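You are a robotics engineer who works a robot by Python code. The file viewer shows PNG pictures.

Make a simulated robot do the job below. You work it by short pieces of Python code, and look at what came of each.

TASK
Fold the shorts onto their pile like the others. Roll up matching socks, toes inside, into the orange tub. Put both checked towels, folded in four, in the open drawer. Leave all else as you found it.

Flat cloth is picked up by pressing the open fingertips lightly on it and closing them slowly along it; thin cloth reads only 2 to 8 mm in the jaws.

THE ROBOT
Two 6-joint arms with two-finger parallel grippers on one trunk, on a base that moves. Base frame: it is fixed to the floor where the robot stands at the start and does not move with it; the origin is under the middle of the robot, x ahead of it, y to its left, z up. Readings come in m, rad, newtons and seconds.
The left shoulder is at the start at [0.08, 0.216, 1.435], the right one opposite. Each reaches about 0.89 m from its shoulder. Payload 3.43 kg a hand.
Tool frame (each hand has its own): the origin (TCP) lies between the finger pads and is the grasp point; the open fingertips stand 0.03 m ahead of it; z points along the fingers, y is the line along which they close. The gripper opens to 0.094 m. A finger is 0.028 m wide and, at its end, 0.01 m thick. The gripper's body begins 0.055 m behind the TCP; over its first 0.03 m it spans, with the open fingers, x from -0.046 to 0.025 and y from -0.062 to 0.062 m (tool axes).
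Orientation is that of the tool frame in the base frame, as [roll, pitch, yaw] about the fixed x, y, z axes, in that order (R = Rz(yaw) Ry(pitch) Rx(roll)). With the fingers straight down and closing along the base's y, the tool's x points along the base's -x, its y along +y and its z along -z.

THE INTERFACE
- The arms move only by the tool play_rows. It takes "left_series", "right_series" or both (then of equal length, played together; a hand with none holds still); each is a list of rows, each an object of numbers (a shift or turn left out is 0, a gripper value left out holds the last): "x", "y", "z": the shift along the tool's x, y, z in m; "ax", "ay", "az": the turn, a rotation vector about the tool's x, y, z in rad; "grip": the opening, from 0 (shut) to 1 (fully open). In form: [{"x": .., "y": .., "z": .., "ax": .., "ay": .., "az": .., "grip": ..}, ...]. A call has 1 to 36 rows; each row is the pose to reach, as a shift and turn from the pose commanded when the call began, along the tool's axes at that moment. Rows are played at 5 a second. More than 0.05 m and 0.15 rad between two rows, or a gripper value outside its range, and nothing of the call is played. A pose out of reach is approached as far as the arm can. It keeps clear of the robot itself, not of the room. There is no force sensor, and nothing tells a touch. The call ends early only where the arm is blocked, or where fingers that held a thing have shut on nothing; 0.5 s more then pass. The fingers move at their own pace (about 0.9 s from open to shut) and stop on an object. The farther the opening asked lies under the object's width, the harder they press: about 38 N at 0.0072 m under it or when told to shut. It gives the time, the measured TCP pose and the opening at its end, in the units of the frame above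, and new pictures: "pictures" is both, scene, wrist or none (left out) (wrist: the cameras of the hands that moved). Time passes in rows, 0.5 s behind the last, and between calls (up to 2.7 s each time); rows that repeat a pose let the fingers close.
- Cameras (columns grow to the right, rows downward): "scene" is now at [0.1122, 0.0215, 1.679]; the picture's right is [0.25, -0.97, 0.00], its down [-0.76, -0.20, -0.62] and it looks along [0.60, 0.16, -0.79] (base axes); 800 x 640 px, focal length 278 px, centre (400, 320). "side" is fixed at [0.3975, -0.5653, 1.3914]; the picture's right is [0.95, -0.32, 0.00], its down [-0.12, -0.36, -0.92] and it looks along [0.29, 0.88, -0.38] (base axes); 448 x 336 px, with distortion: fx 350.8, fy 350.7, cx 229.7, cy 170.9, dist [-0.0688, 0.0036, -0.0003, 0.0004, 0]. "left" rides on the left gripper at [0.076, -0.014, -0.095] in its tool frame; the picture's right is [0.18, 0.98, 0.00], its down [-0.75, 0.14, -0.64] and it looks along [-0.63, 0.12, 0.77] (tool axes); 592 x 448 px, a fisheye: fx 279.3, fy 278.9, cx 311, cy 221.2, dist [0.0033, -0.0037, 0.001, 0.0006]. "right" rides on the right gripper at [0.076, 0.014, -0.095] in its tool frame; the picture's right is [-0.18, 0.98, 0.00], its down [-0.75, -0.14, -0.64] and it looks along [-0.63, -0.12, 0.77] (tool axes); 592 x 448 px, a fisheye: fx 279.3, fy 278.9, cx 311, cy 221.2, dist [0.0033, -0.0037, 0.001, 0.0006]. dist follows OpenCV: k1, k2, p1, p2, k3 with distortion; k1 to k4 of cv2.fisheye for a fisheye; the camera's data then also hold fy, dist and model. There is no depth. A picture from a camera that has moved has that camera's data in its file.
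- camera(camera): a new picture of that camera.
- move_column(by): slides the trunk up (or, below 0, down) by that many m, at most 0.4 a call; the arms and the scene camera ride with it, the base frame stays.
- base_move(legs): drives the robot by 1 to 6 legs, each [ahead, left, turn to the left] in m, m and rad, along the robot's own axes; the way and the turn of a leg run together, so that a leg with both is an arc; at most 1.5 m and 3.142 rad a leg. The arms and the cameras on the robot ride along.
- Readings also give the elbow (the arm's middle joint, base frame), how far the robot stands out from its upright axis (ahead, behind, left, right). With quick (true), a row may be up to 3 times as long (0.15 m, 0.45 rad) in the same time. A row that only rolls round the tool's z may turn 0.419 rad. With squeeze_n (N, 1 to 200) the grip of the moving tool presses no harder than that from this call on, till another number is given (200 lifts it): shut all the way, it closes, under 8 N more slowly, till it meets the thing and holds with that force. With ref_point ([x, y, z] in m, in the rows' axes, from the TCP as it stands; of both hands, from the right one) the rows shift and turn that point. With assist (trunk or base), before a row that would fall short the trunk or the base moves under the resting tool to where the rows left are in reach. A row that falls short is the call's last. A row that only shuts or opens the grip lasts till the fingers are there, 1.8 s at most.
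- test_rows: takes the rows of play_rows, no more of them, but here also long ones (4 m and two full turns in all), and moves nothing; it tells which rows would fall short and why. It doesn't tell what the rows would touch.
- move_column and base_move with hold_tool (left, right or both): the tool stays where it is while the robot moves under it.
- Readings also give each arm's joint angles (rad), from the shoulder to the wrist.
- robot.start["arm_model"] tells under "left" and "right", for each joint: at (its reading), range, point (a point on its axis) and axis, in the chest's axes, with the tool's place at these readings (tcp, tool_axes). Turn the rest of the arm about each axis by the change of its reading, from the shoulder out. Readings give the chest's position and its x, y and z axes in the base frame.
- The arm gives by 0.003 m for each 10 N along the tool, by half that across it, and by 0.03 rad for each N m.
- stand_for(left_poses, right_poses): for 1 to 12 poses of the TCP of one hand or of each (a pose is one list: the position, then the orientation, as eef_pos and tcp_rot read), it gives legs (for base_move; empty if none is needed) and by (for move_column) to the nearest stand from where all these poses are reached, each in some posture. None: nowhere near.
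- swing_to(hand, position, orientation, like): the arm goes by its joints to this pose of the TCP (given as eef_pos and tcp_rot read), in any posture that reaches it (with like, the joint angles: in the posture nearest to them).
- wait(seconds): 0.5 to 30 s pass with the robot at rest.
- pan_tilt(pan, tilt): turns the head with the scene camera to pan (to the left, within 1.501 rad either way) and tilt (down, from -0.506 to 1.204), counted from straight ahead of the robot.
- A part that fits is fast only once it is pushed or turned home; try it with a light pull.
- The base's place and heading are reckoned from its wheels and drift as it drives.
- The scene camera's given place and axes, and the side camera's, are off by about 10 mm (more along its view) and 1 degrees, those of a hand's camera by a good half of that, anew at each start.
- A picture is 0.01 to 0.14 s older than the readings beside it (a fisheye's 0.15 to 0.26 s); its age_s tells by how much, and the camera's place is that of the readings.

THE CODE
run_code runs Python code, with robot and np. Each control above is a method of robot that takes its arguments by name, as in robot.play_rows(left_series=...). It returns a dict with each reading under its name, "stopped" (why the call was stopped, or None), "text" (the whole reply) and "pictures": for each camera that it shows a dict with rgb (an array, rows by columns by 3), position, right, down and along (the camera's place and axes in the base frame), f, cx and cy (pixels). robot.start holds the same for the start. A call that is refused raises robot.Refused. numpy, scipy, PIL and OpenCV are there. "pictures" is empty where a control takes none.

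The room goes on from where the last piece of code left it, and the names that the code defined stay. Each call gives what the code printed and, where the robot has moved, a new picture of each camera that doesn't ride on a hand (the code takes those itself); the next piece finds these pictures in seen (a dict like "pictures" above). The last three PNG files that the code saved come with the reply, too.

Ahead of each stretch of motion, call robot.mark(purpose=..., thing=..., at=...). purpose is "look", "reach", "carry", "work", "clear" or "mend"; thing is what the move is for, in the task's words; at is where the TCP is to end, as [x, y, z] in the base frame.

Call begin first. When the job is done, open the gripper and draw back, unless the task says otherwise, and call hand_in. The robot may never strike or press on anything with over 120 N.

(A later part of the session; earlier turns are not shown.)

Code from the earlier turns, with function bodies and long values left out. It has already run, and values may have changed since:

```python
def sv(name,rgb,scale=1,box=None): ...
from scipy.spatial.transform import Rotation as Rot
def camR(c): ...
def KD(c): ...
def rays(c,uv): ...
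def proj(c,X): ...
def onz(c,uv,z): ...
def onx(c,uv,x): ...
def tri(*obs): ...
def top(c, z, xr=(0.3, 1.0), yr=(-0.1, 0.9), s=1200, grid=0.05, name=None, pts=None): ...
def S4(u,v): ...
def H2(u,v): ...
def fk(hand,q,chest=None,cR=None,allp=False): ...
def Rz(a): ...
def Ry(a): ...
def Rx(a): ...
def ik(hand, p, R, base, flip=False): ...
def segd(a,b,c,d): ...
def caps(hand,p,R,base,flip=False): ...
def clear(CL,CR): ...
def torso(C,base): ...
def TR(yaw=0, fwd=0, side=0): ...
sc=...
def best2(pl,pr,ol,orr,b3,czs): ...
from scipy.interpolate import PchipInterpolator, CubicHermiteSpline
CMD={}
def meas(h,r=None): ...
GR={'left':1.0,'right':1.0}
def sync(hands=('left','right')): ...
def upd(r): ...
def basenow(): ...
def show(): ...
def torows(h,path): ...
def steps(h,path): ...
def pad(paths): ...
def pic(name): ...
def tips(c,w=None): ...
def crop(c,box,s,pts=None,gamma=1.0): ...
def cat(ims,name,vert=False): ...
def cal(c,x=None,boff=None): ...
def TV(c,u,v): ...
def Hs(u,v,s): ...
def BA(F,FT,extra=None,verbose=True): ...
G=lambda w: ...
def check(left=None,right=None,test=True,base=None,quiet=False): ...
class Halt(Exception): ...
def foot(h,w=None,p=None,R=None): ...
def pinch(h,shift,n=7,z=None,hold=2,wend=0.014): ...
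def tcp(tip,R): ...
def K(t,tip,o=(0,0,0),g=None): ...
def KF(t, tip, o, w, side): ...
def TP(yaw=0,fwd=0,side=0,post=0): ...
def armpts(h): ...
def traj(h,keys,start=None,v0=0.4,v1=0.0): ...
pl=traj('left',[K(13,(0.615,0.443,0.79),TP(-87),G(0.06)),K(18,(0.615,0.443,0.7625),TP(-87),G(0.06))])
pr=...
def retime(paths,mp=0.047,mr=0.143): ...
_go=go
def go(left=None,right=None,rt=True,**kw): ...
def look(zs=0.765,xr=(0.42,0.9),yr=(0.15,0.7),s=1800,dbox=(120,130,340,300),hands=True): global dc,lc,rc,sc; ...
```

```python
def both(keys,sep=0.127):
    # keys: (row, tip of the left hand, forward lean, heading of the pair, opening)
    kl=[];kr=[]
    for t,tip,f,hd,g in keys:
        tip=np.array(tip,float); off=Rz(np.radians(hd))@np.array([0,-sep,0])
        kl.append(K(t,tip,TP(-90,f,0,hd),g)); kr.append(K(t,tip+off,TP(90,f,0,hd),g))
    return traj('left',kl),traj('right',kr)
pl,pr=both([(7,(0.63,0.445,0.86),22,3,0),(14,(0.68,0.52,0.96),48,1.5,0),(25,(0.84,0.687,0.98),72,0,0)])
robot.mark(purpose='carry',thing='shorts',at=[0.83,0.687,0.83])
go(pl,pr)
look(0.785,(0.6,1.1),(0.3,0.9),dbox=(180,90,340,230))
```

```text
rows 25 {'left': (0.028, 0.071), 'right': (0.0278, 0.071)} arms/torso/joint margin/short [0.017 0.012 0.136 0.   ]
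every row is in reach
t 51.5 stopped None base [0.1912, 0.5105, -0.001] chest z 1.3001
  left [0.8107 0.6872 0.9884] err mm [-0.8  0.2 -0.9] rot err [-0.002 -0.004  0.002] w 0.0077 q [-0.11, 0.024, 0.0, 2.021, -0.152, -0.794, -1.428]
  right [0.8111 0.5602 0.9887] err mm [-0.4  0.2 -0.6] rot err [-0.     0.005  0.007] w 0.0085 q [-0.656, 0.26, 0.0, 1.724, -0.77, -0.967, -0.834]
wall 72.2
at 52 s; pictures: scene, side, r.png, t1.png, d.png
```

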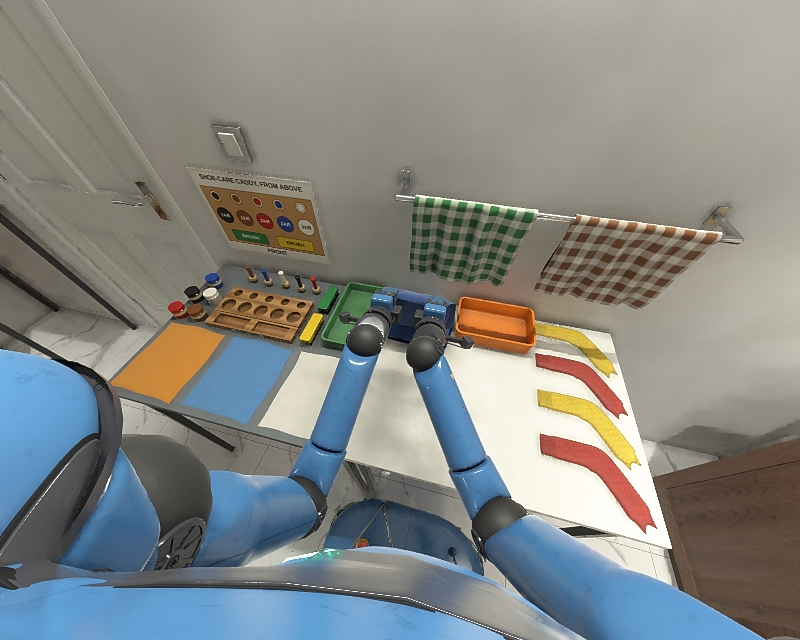

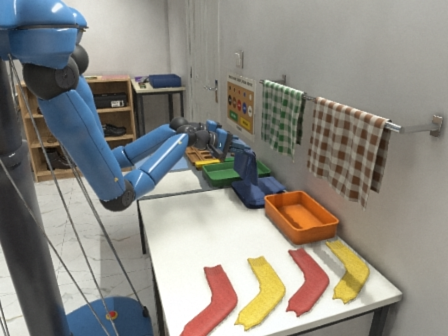

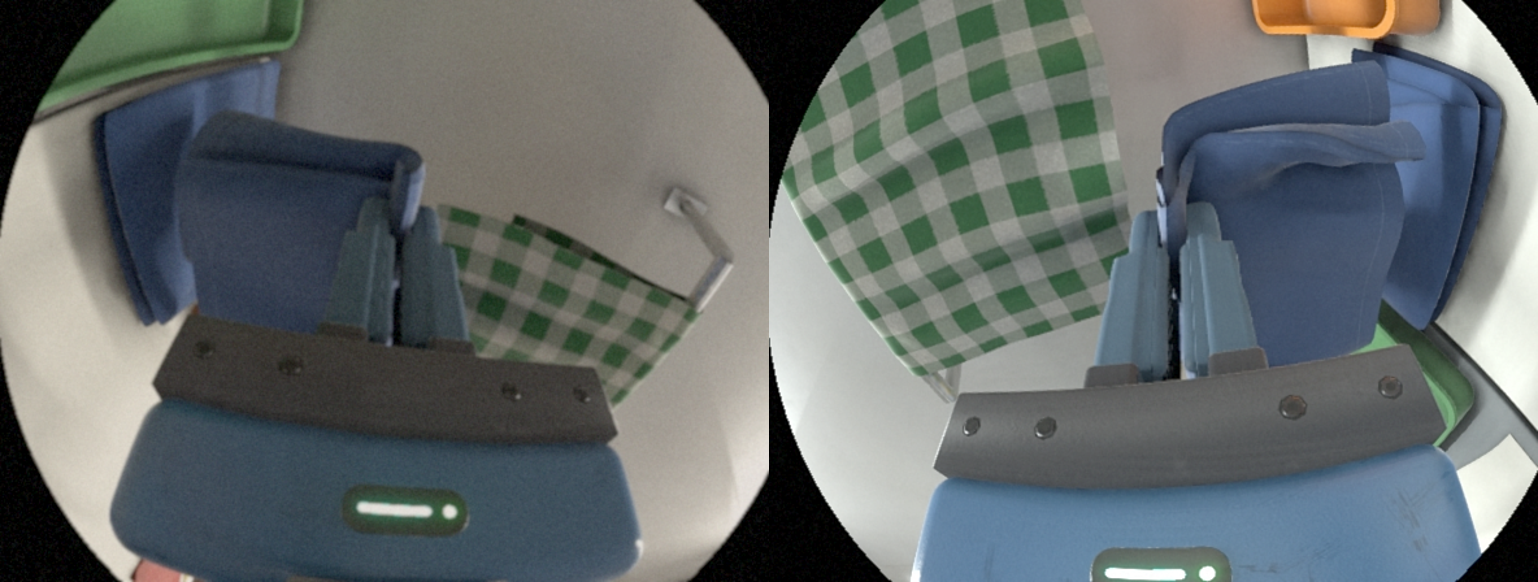

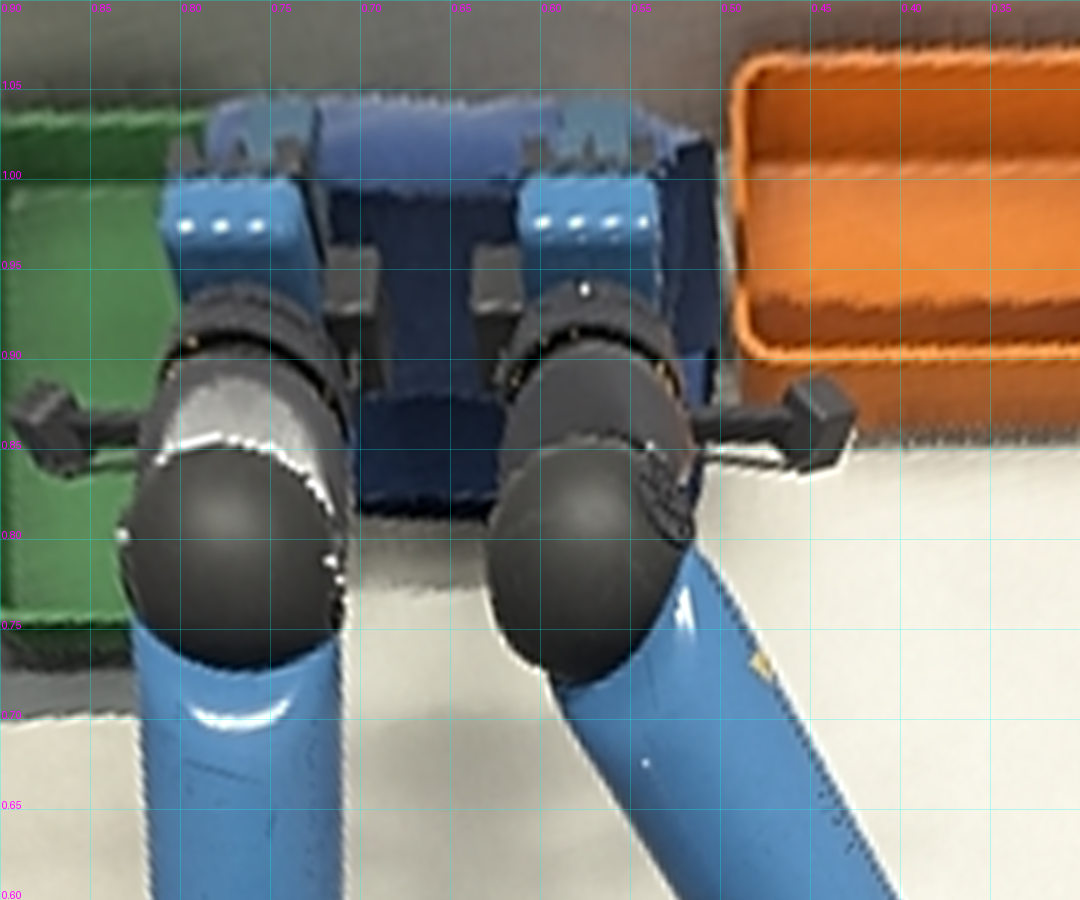

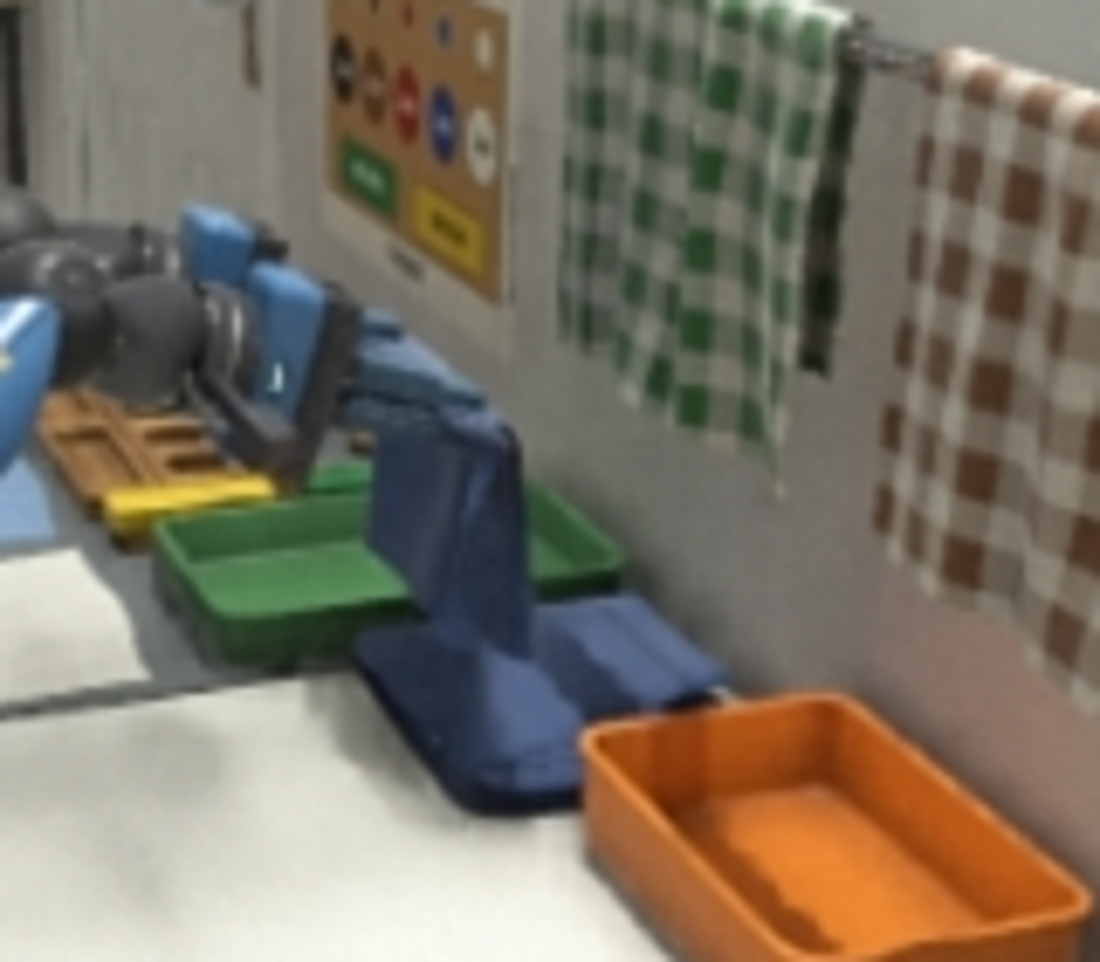

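```python
def ony(c,uv,y):
    d=rays(c,uv); t=(y-c['position'][1])/d[:,1]; return c['position']+d*t[:,None]
Dd=lambda u,v:(180+(u+.5)/6.875-.5,90+(v+.5)/6.875-.5)
print('right leg hem',tri((cal(rc),Hs(619,64,1.3)),(cal(dc),Dd(530,655))))
print('left hem',tri((cal(lc),Hs(182,160,1.3)),(cal(dc),Dd(368,540))))
print('waist left',ony(cal(lc),[Hs(228,113,1.3),Hs(182,160,1.3)],0.712).round(3),ony(cal(lc),[Hs(228,113,1.3),Hs(182,160,1.3)],0.70).round(3))
print('towel bottom',tri((cal(dc),Dd(780,492)),(cal(sc),(505,286))),tri((cal(dc),Dd(560,335)),(cal(sc),(410,271)),(cal(lc),Hs(440,207,1.3))))
crop(dc,(225,140,295,210),15,None,0.55).save('d.png'); crop(lc,(50,20,350,280),4,None,0.55).save('l.png'); crop(rc,(270,0,590,280),4,None,0.6).save('r.png')
```

```text
right leg hem (array([0.8558, 0.5071, 0.8568]), [0.0034, 0.0034])
left hem (array([0.8337, 0.6933, 0.8571]), [0.0016, 0.0016])
waist left [[0.869 0.712 0.862]
 [0.803 0.712 0.898]] [[0.904 0.7   0.828]
 [0.823 0.7   0.872]]
towel bottom (array([0.9319, 0.3863, 0.9869]), [0.0014, 0.0014]) (array([0.9339, 0.6591, 0.983 ]), [0.0013, 0.0021, 0.0015])
at 52 s; pictures: d.png, l.png, r.png
```

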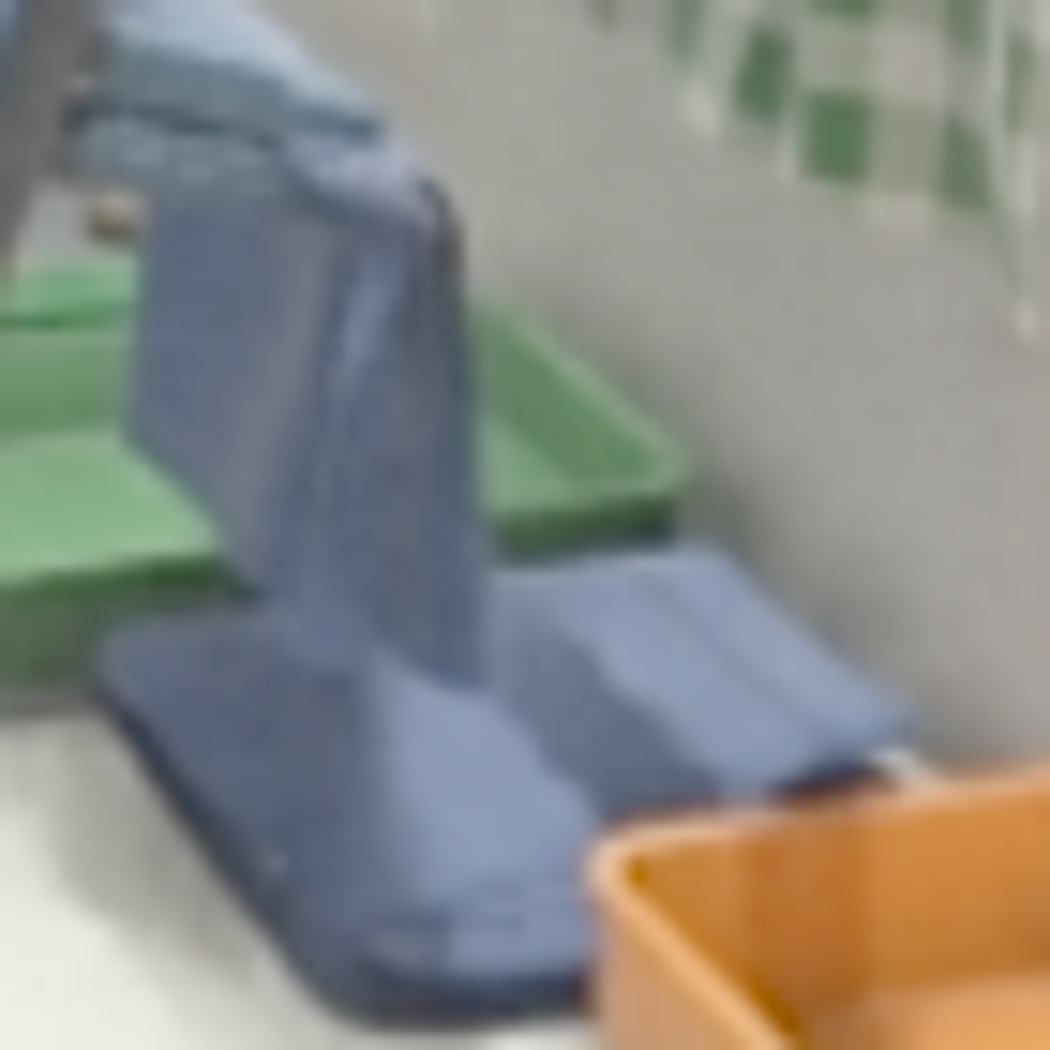

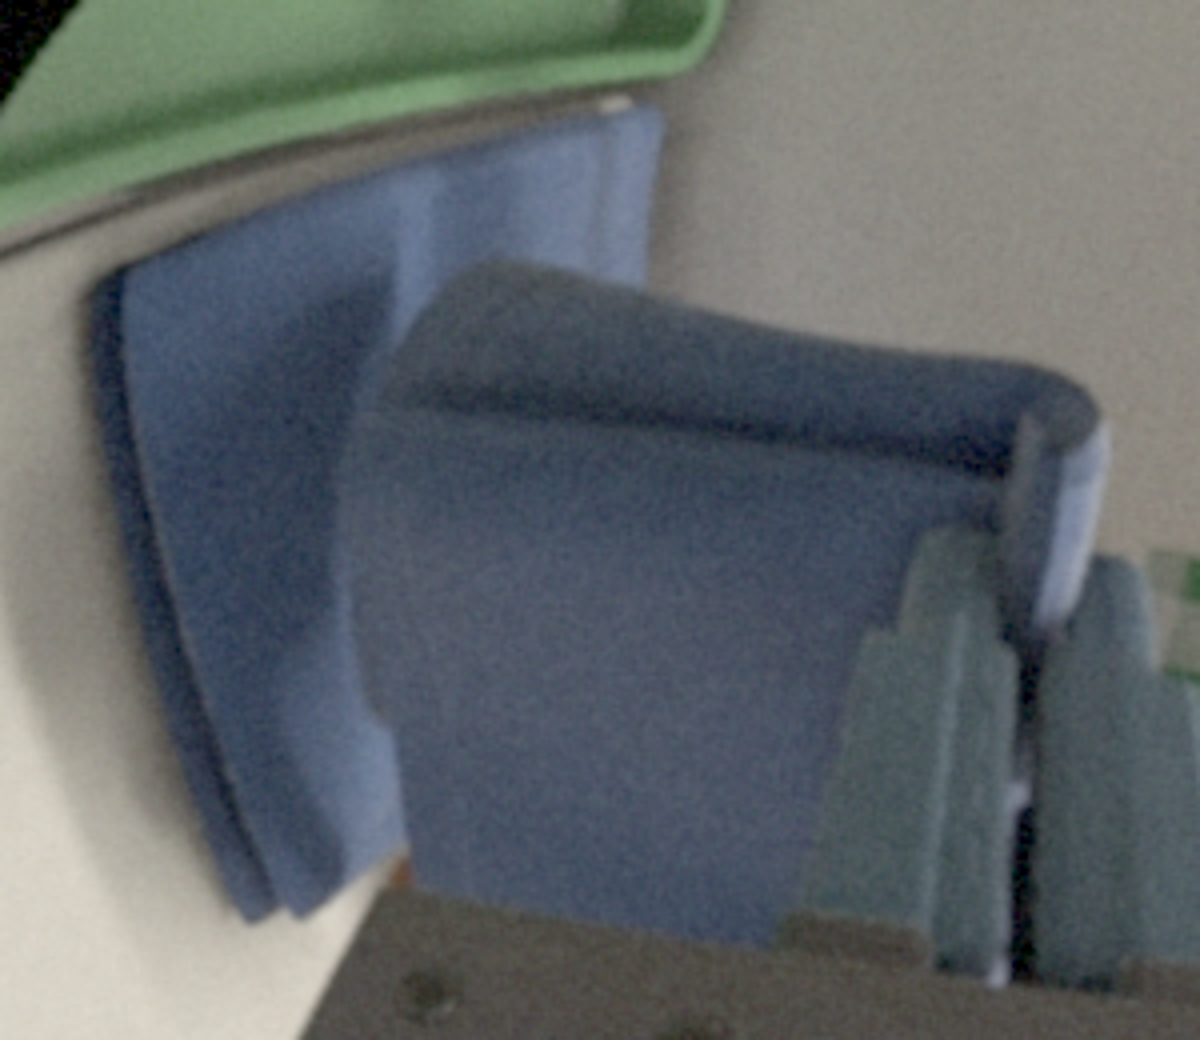

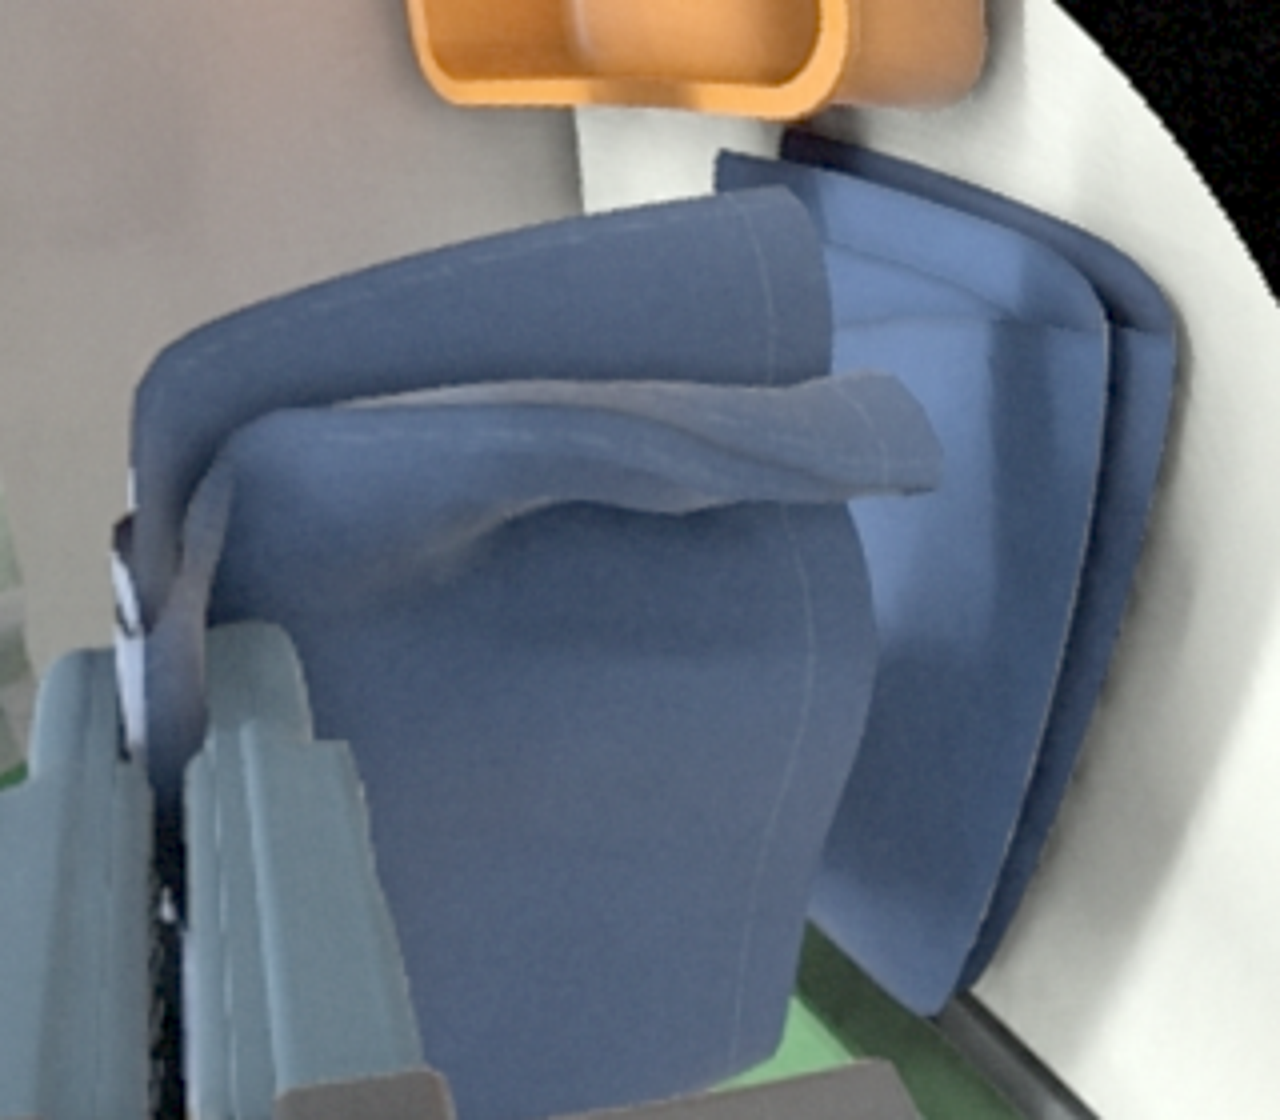

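```python
pl,pr=both([(5,(0.905,0.687,0.963),80,0,0),(11,(0.966,0.687,0.955),83,0,0),(17,(0.962,0.687,0.912),78,0,0)])
go(pl,pr)
look(0.785,(0.6,1.1),(0.3,0.9),dbox=(210,120,310,220))
```

```text
rows 17 {'left': (0.0157, 0.035), 'right': (0.0157, 0.035)} arms/torso/joint margin/short [0.017 0.043 0.584 0.   ]
every row is in reach
t 57.0 stopped None base [0.1913, 0.5105, -0.001] chest z 1.3001
  left [0.932  0.6867 0.9184] err mm [-0.7 -0.3  0.2] rot err [ 0.004 -0.005  0.   ] w 0.0077 q [-0.084, 0.295, 0.0, 1.379, -0.272, -0.319, -1.299]
  right [0.9322 0.56   0.9171] err mm [-0.5  0.  -1.1] rot err [-0.004 -0.002  0.004] w 0.0083 q [-0.525, 0.529, 0.0, 1.014, -1.213, -0.546, -0.298]
wall 45.9
at 57 s; pictures: scene, side, r.png, t1.png, d.png
```

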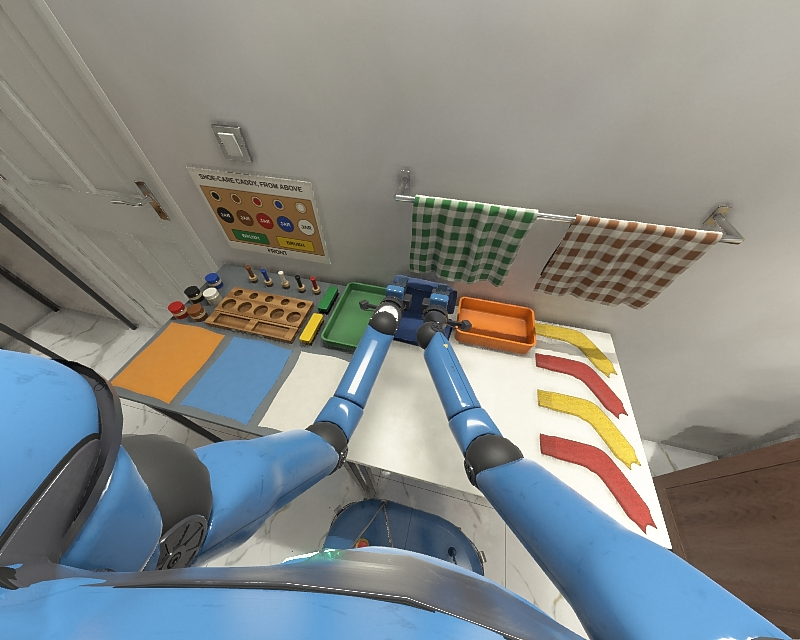

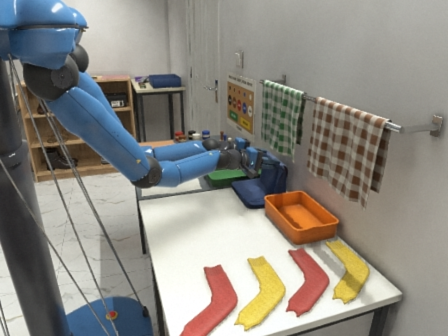

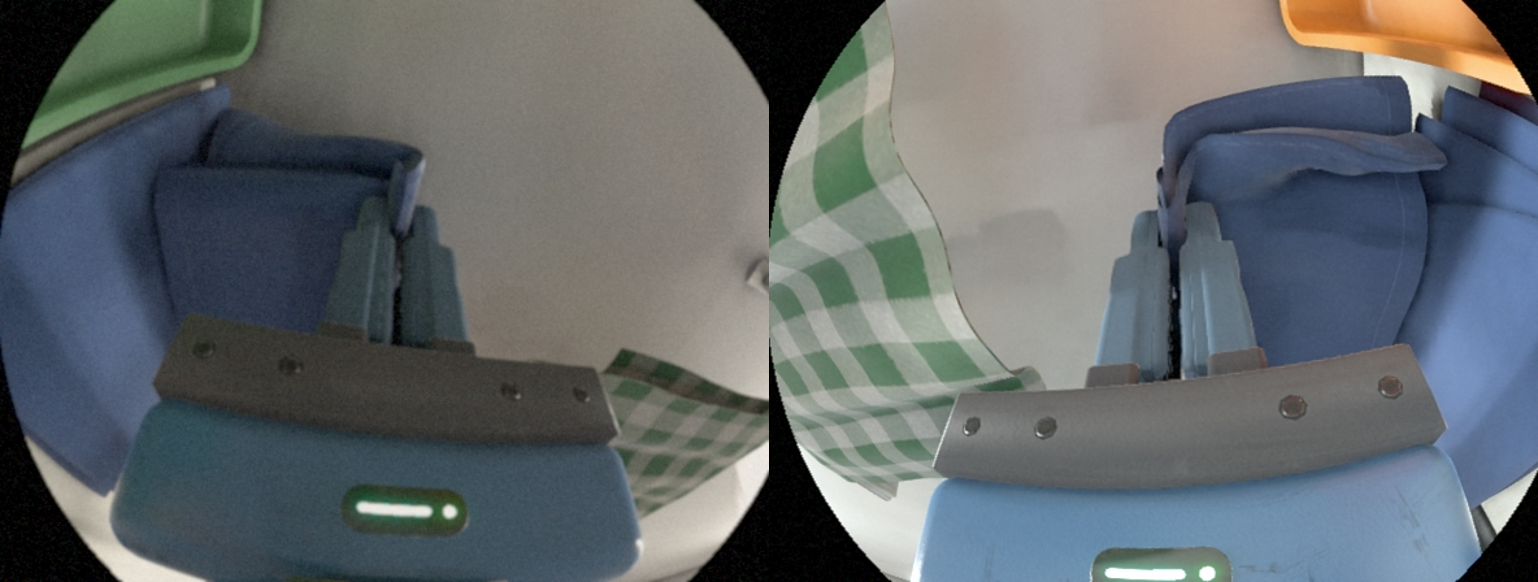

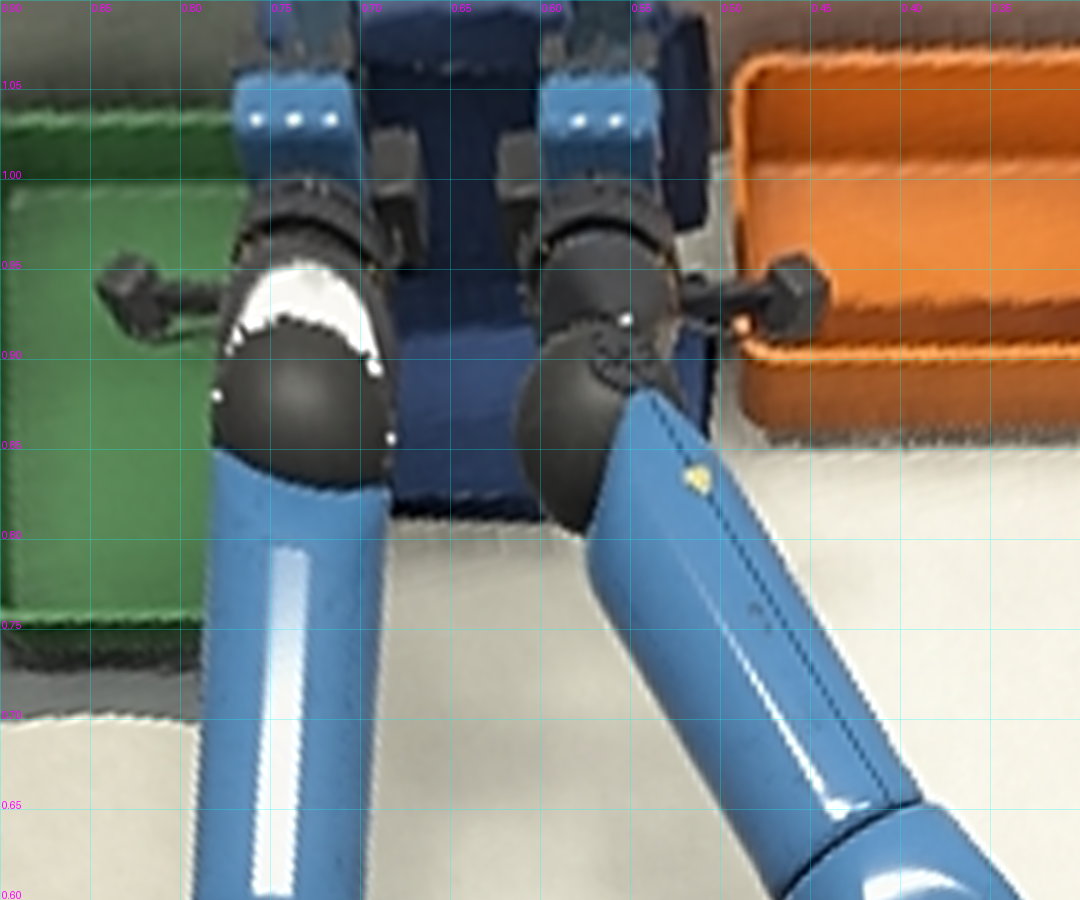

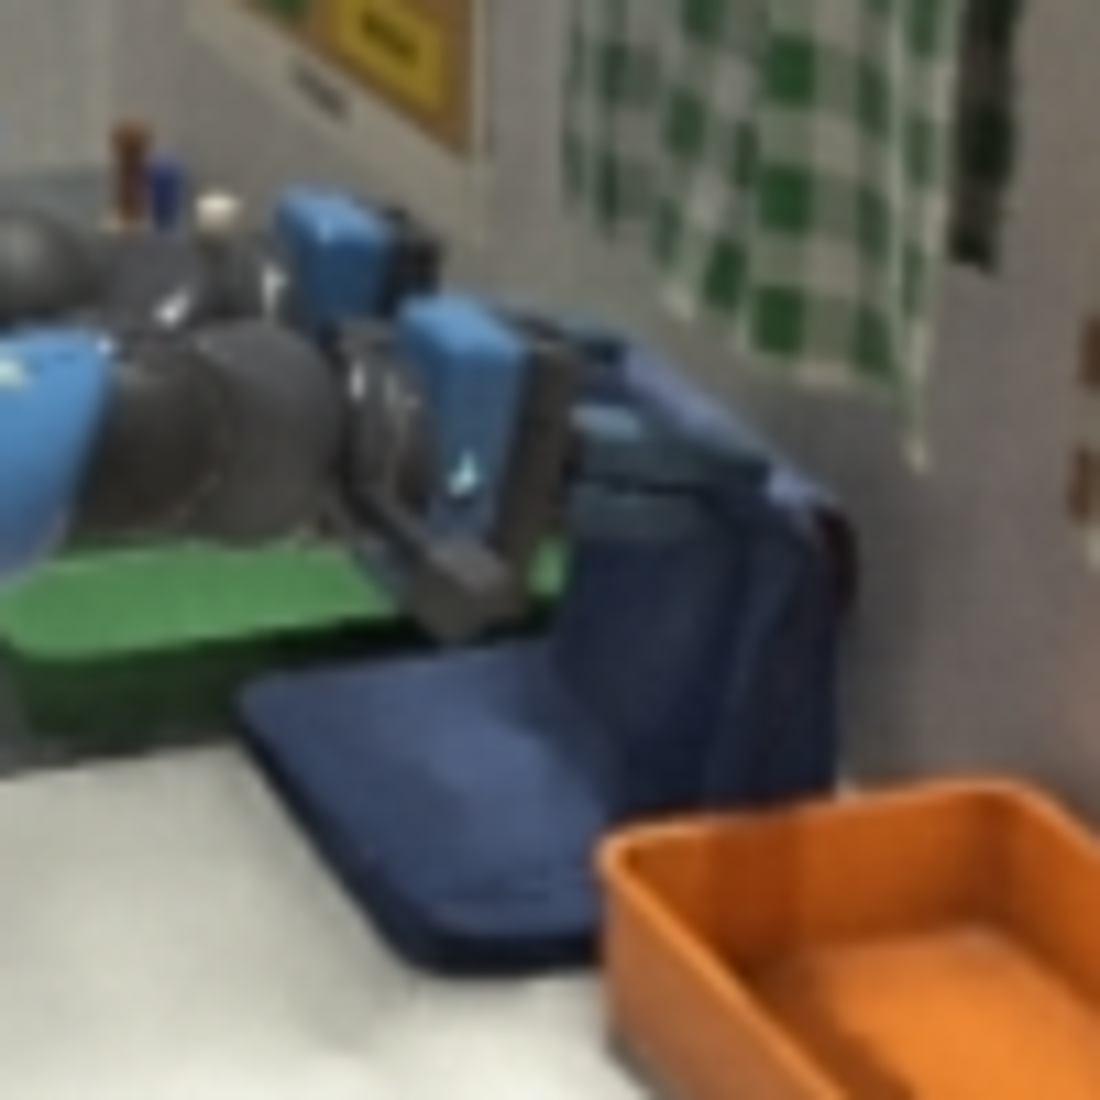

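```python
pl,pr=both([(5,(0.935,0.690,0.888),75,0,0),(10,(0.897,0.692,0.852),70,0,0),(15,(0.866,0.692,0.818),66,0,0),(19,(0.852,0.692,0.803),63,0,0)])
go(pl,pr)
look(0.80,(0.7,1.1),(0.4,0.85),dbox=(200,130,300,220),s=2400)
```

```text
rows 19 {'left': (0.0106, 0.019), 'right': (0.0106, 0.019)} arms/torso/joint margin/short [0.017 0.05  0.987 0.   ]
every row is in reach
t 61.2 stopped None base [0.1913, 0.5105, -0.001] chest z 1.3001
  left [0.8249 0.6925 0.8162] err mm [-0.4  0.5 -0.4] rot err [-0.002 -0.007 -0.004] w 0.0075 q [-0.086, 0.044, 0.0, 1.545, -0.155, -0.487, -1.395]
  right [0.8247 0.5651 0.8163] err mm [-0.6  0.1 -0.3] rot err [ 0.002 -0.002  0.004] w 0.0083 q [-0.632, 0.304, 0.0, 1.206, -0.908, -0.724, -0.489]
wall 45.7
at 61 s; pictures: scene, side, r.png, t1.png, d.png
```

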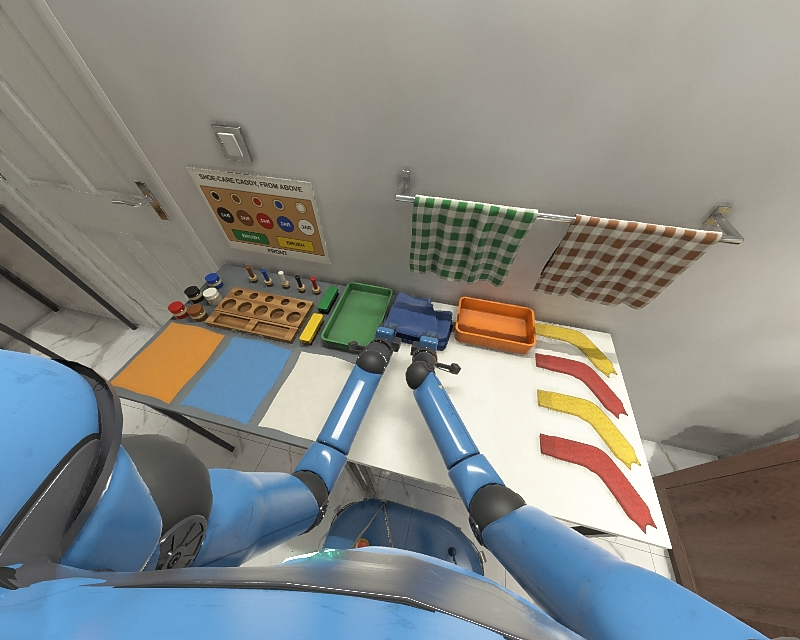

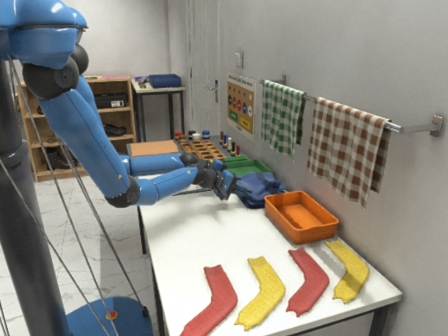

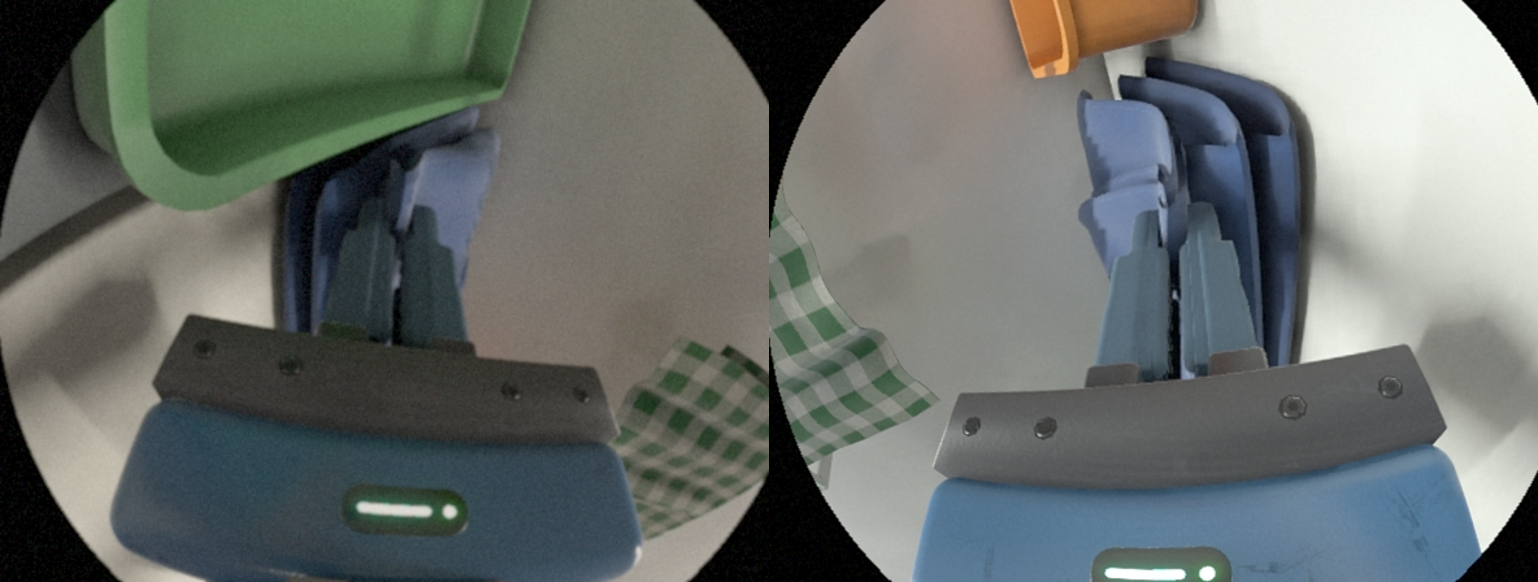

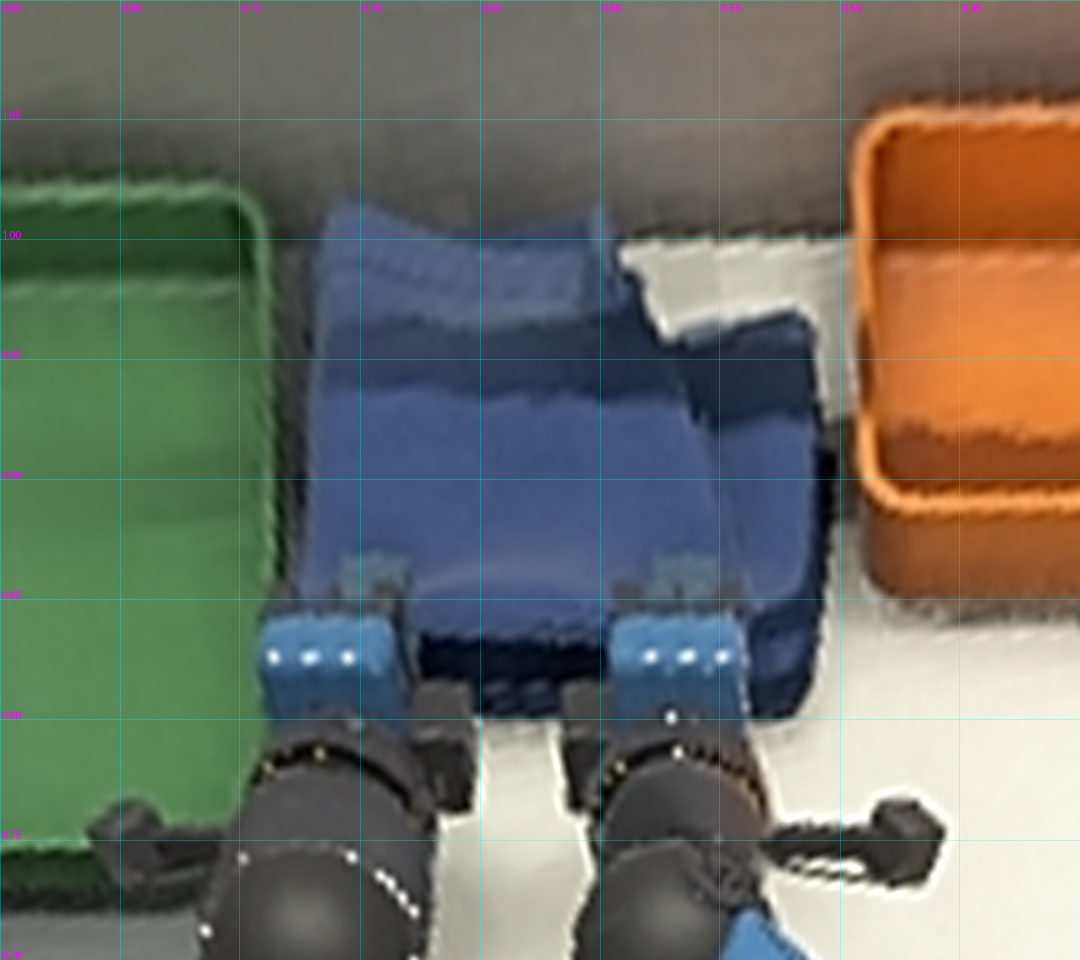

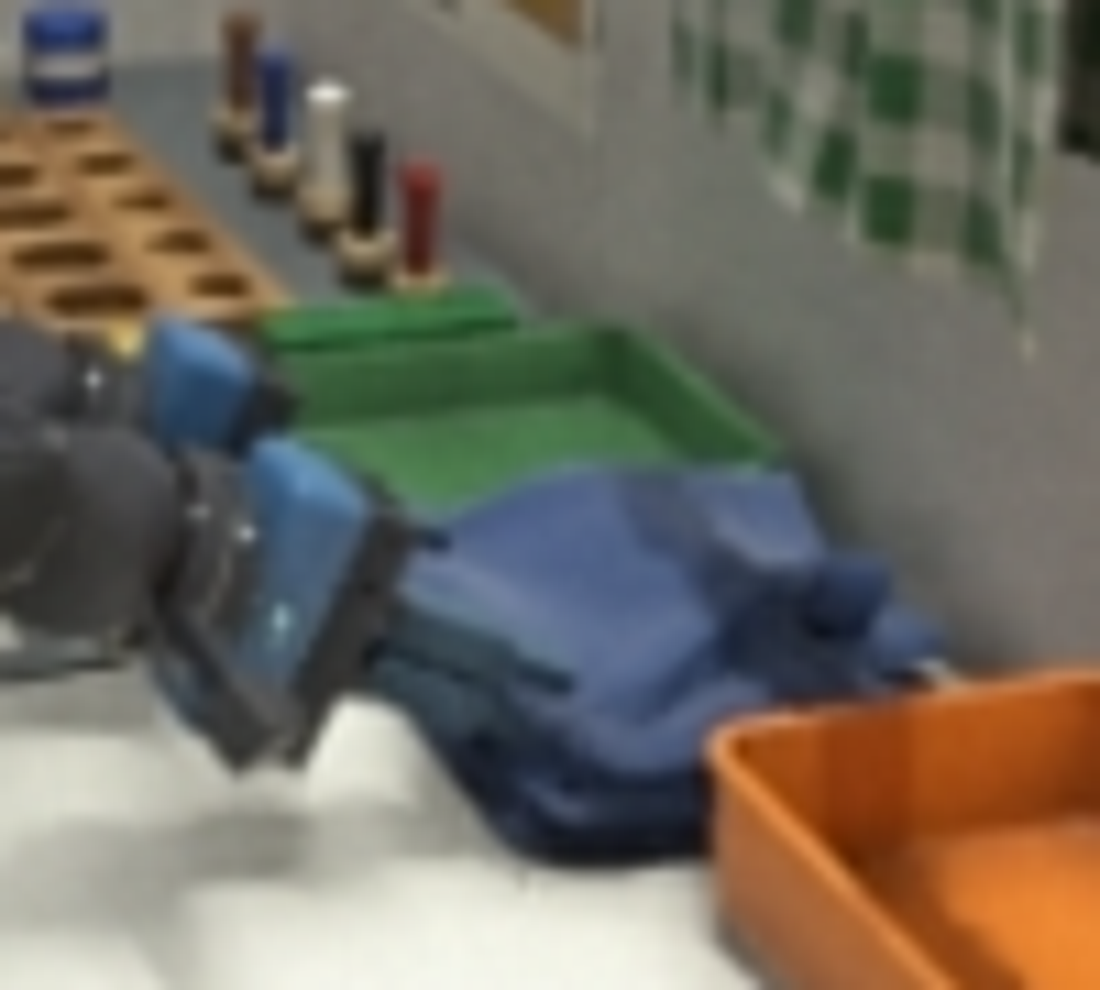

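```python
Dd=lambda u,v:(200+(u+.5)/11-.5,130+(v+.5)/11-.5)
print(ony(cal(dc),[Dd(450,522),Dd(520,485),Dd(600,465),Dd(700,472),Dd(795,475)],0.712).round(3))
print(ony(cal(dc),[Dd(850,555),Dd(940,635)],0.60).round(3))
crop(rc,(200,20,440,260),5,None,0.55).save('r.png'); crop(lc,(190,50,430,290),5,None,0.5).save('l.png'); crop(sc,(375,280,465,360),12,None,0.6).save('s.png')
```

```text
[[0.872 0.712 0.804]
 [0.9   0.712 0.816]
 [0.933 0.712 0.82 ]
 [0.975 0.712 0.812]
 [1.016 0.712 0.805]]
[[0.985 0.6   0.822]
 [1.025 0.6   0.784]]
at 61 s; pictures: r.png, l.png, s.png
```

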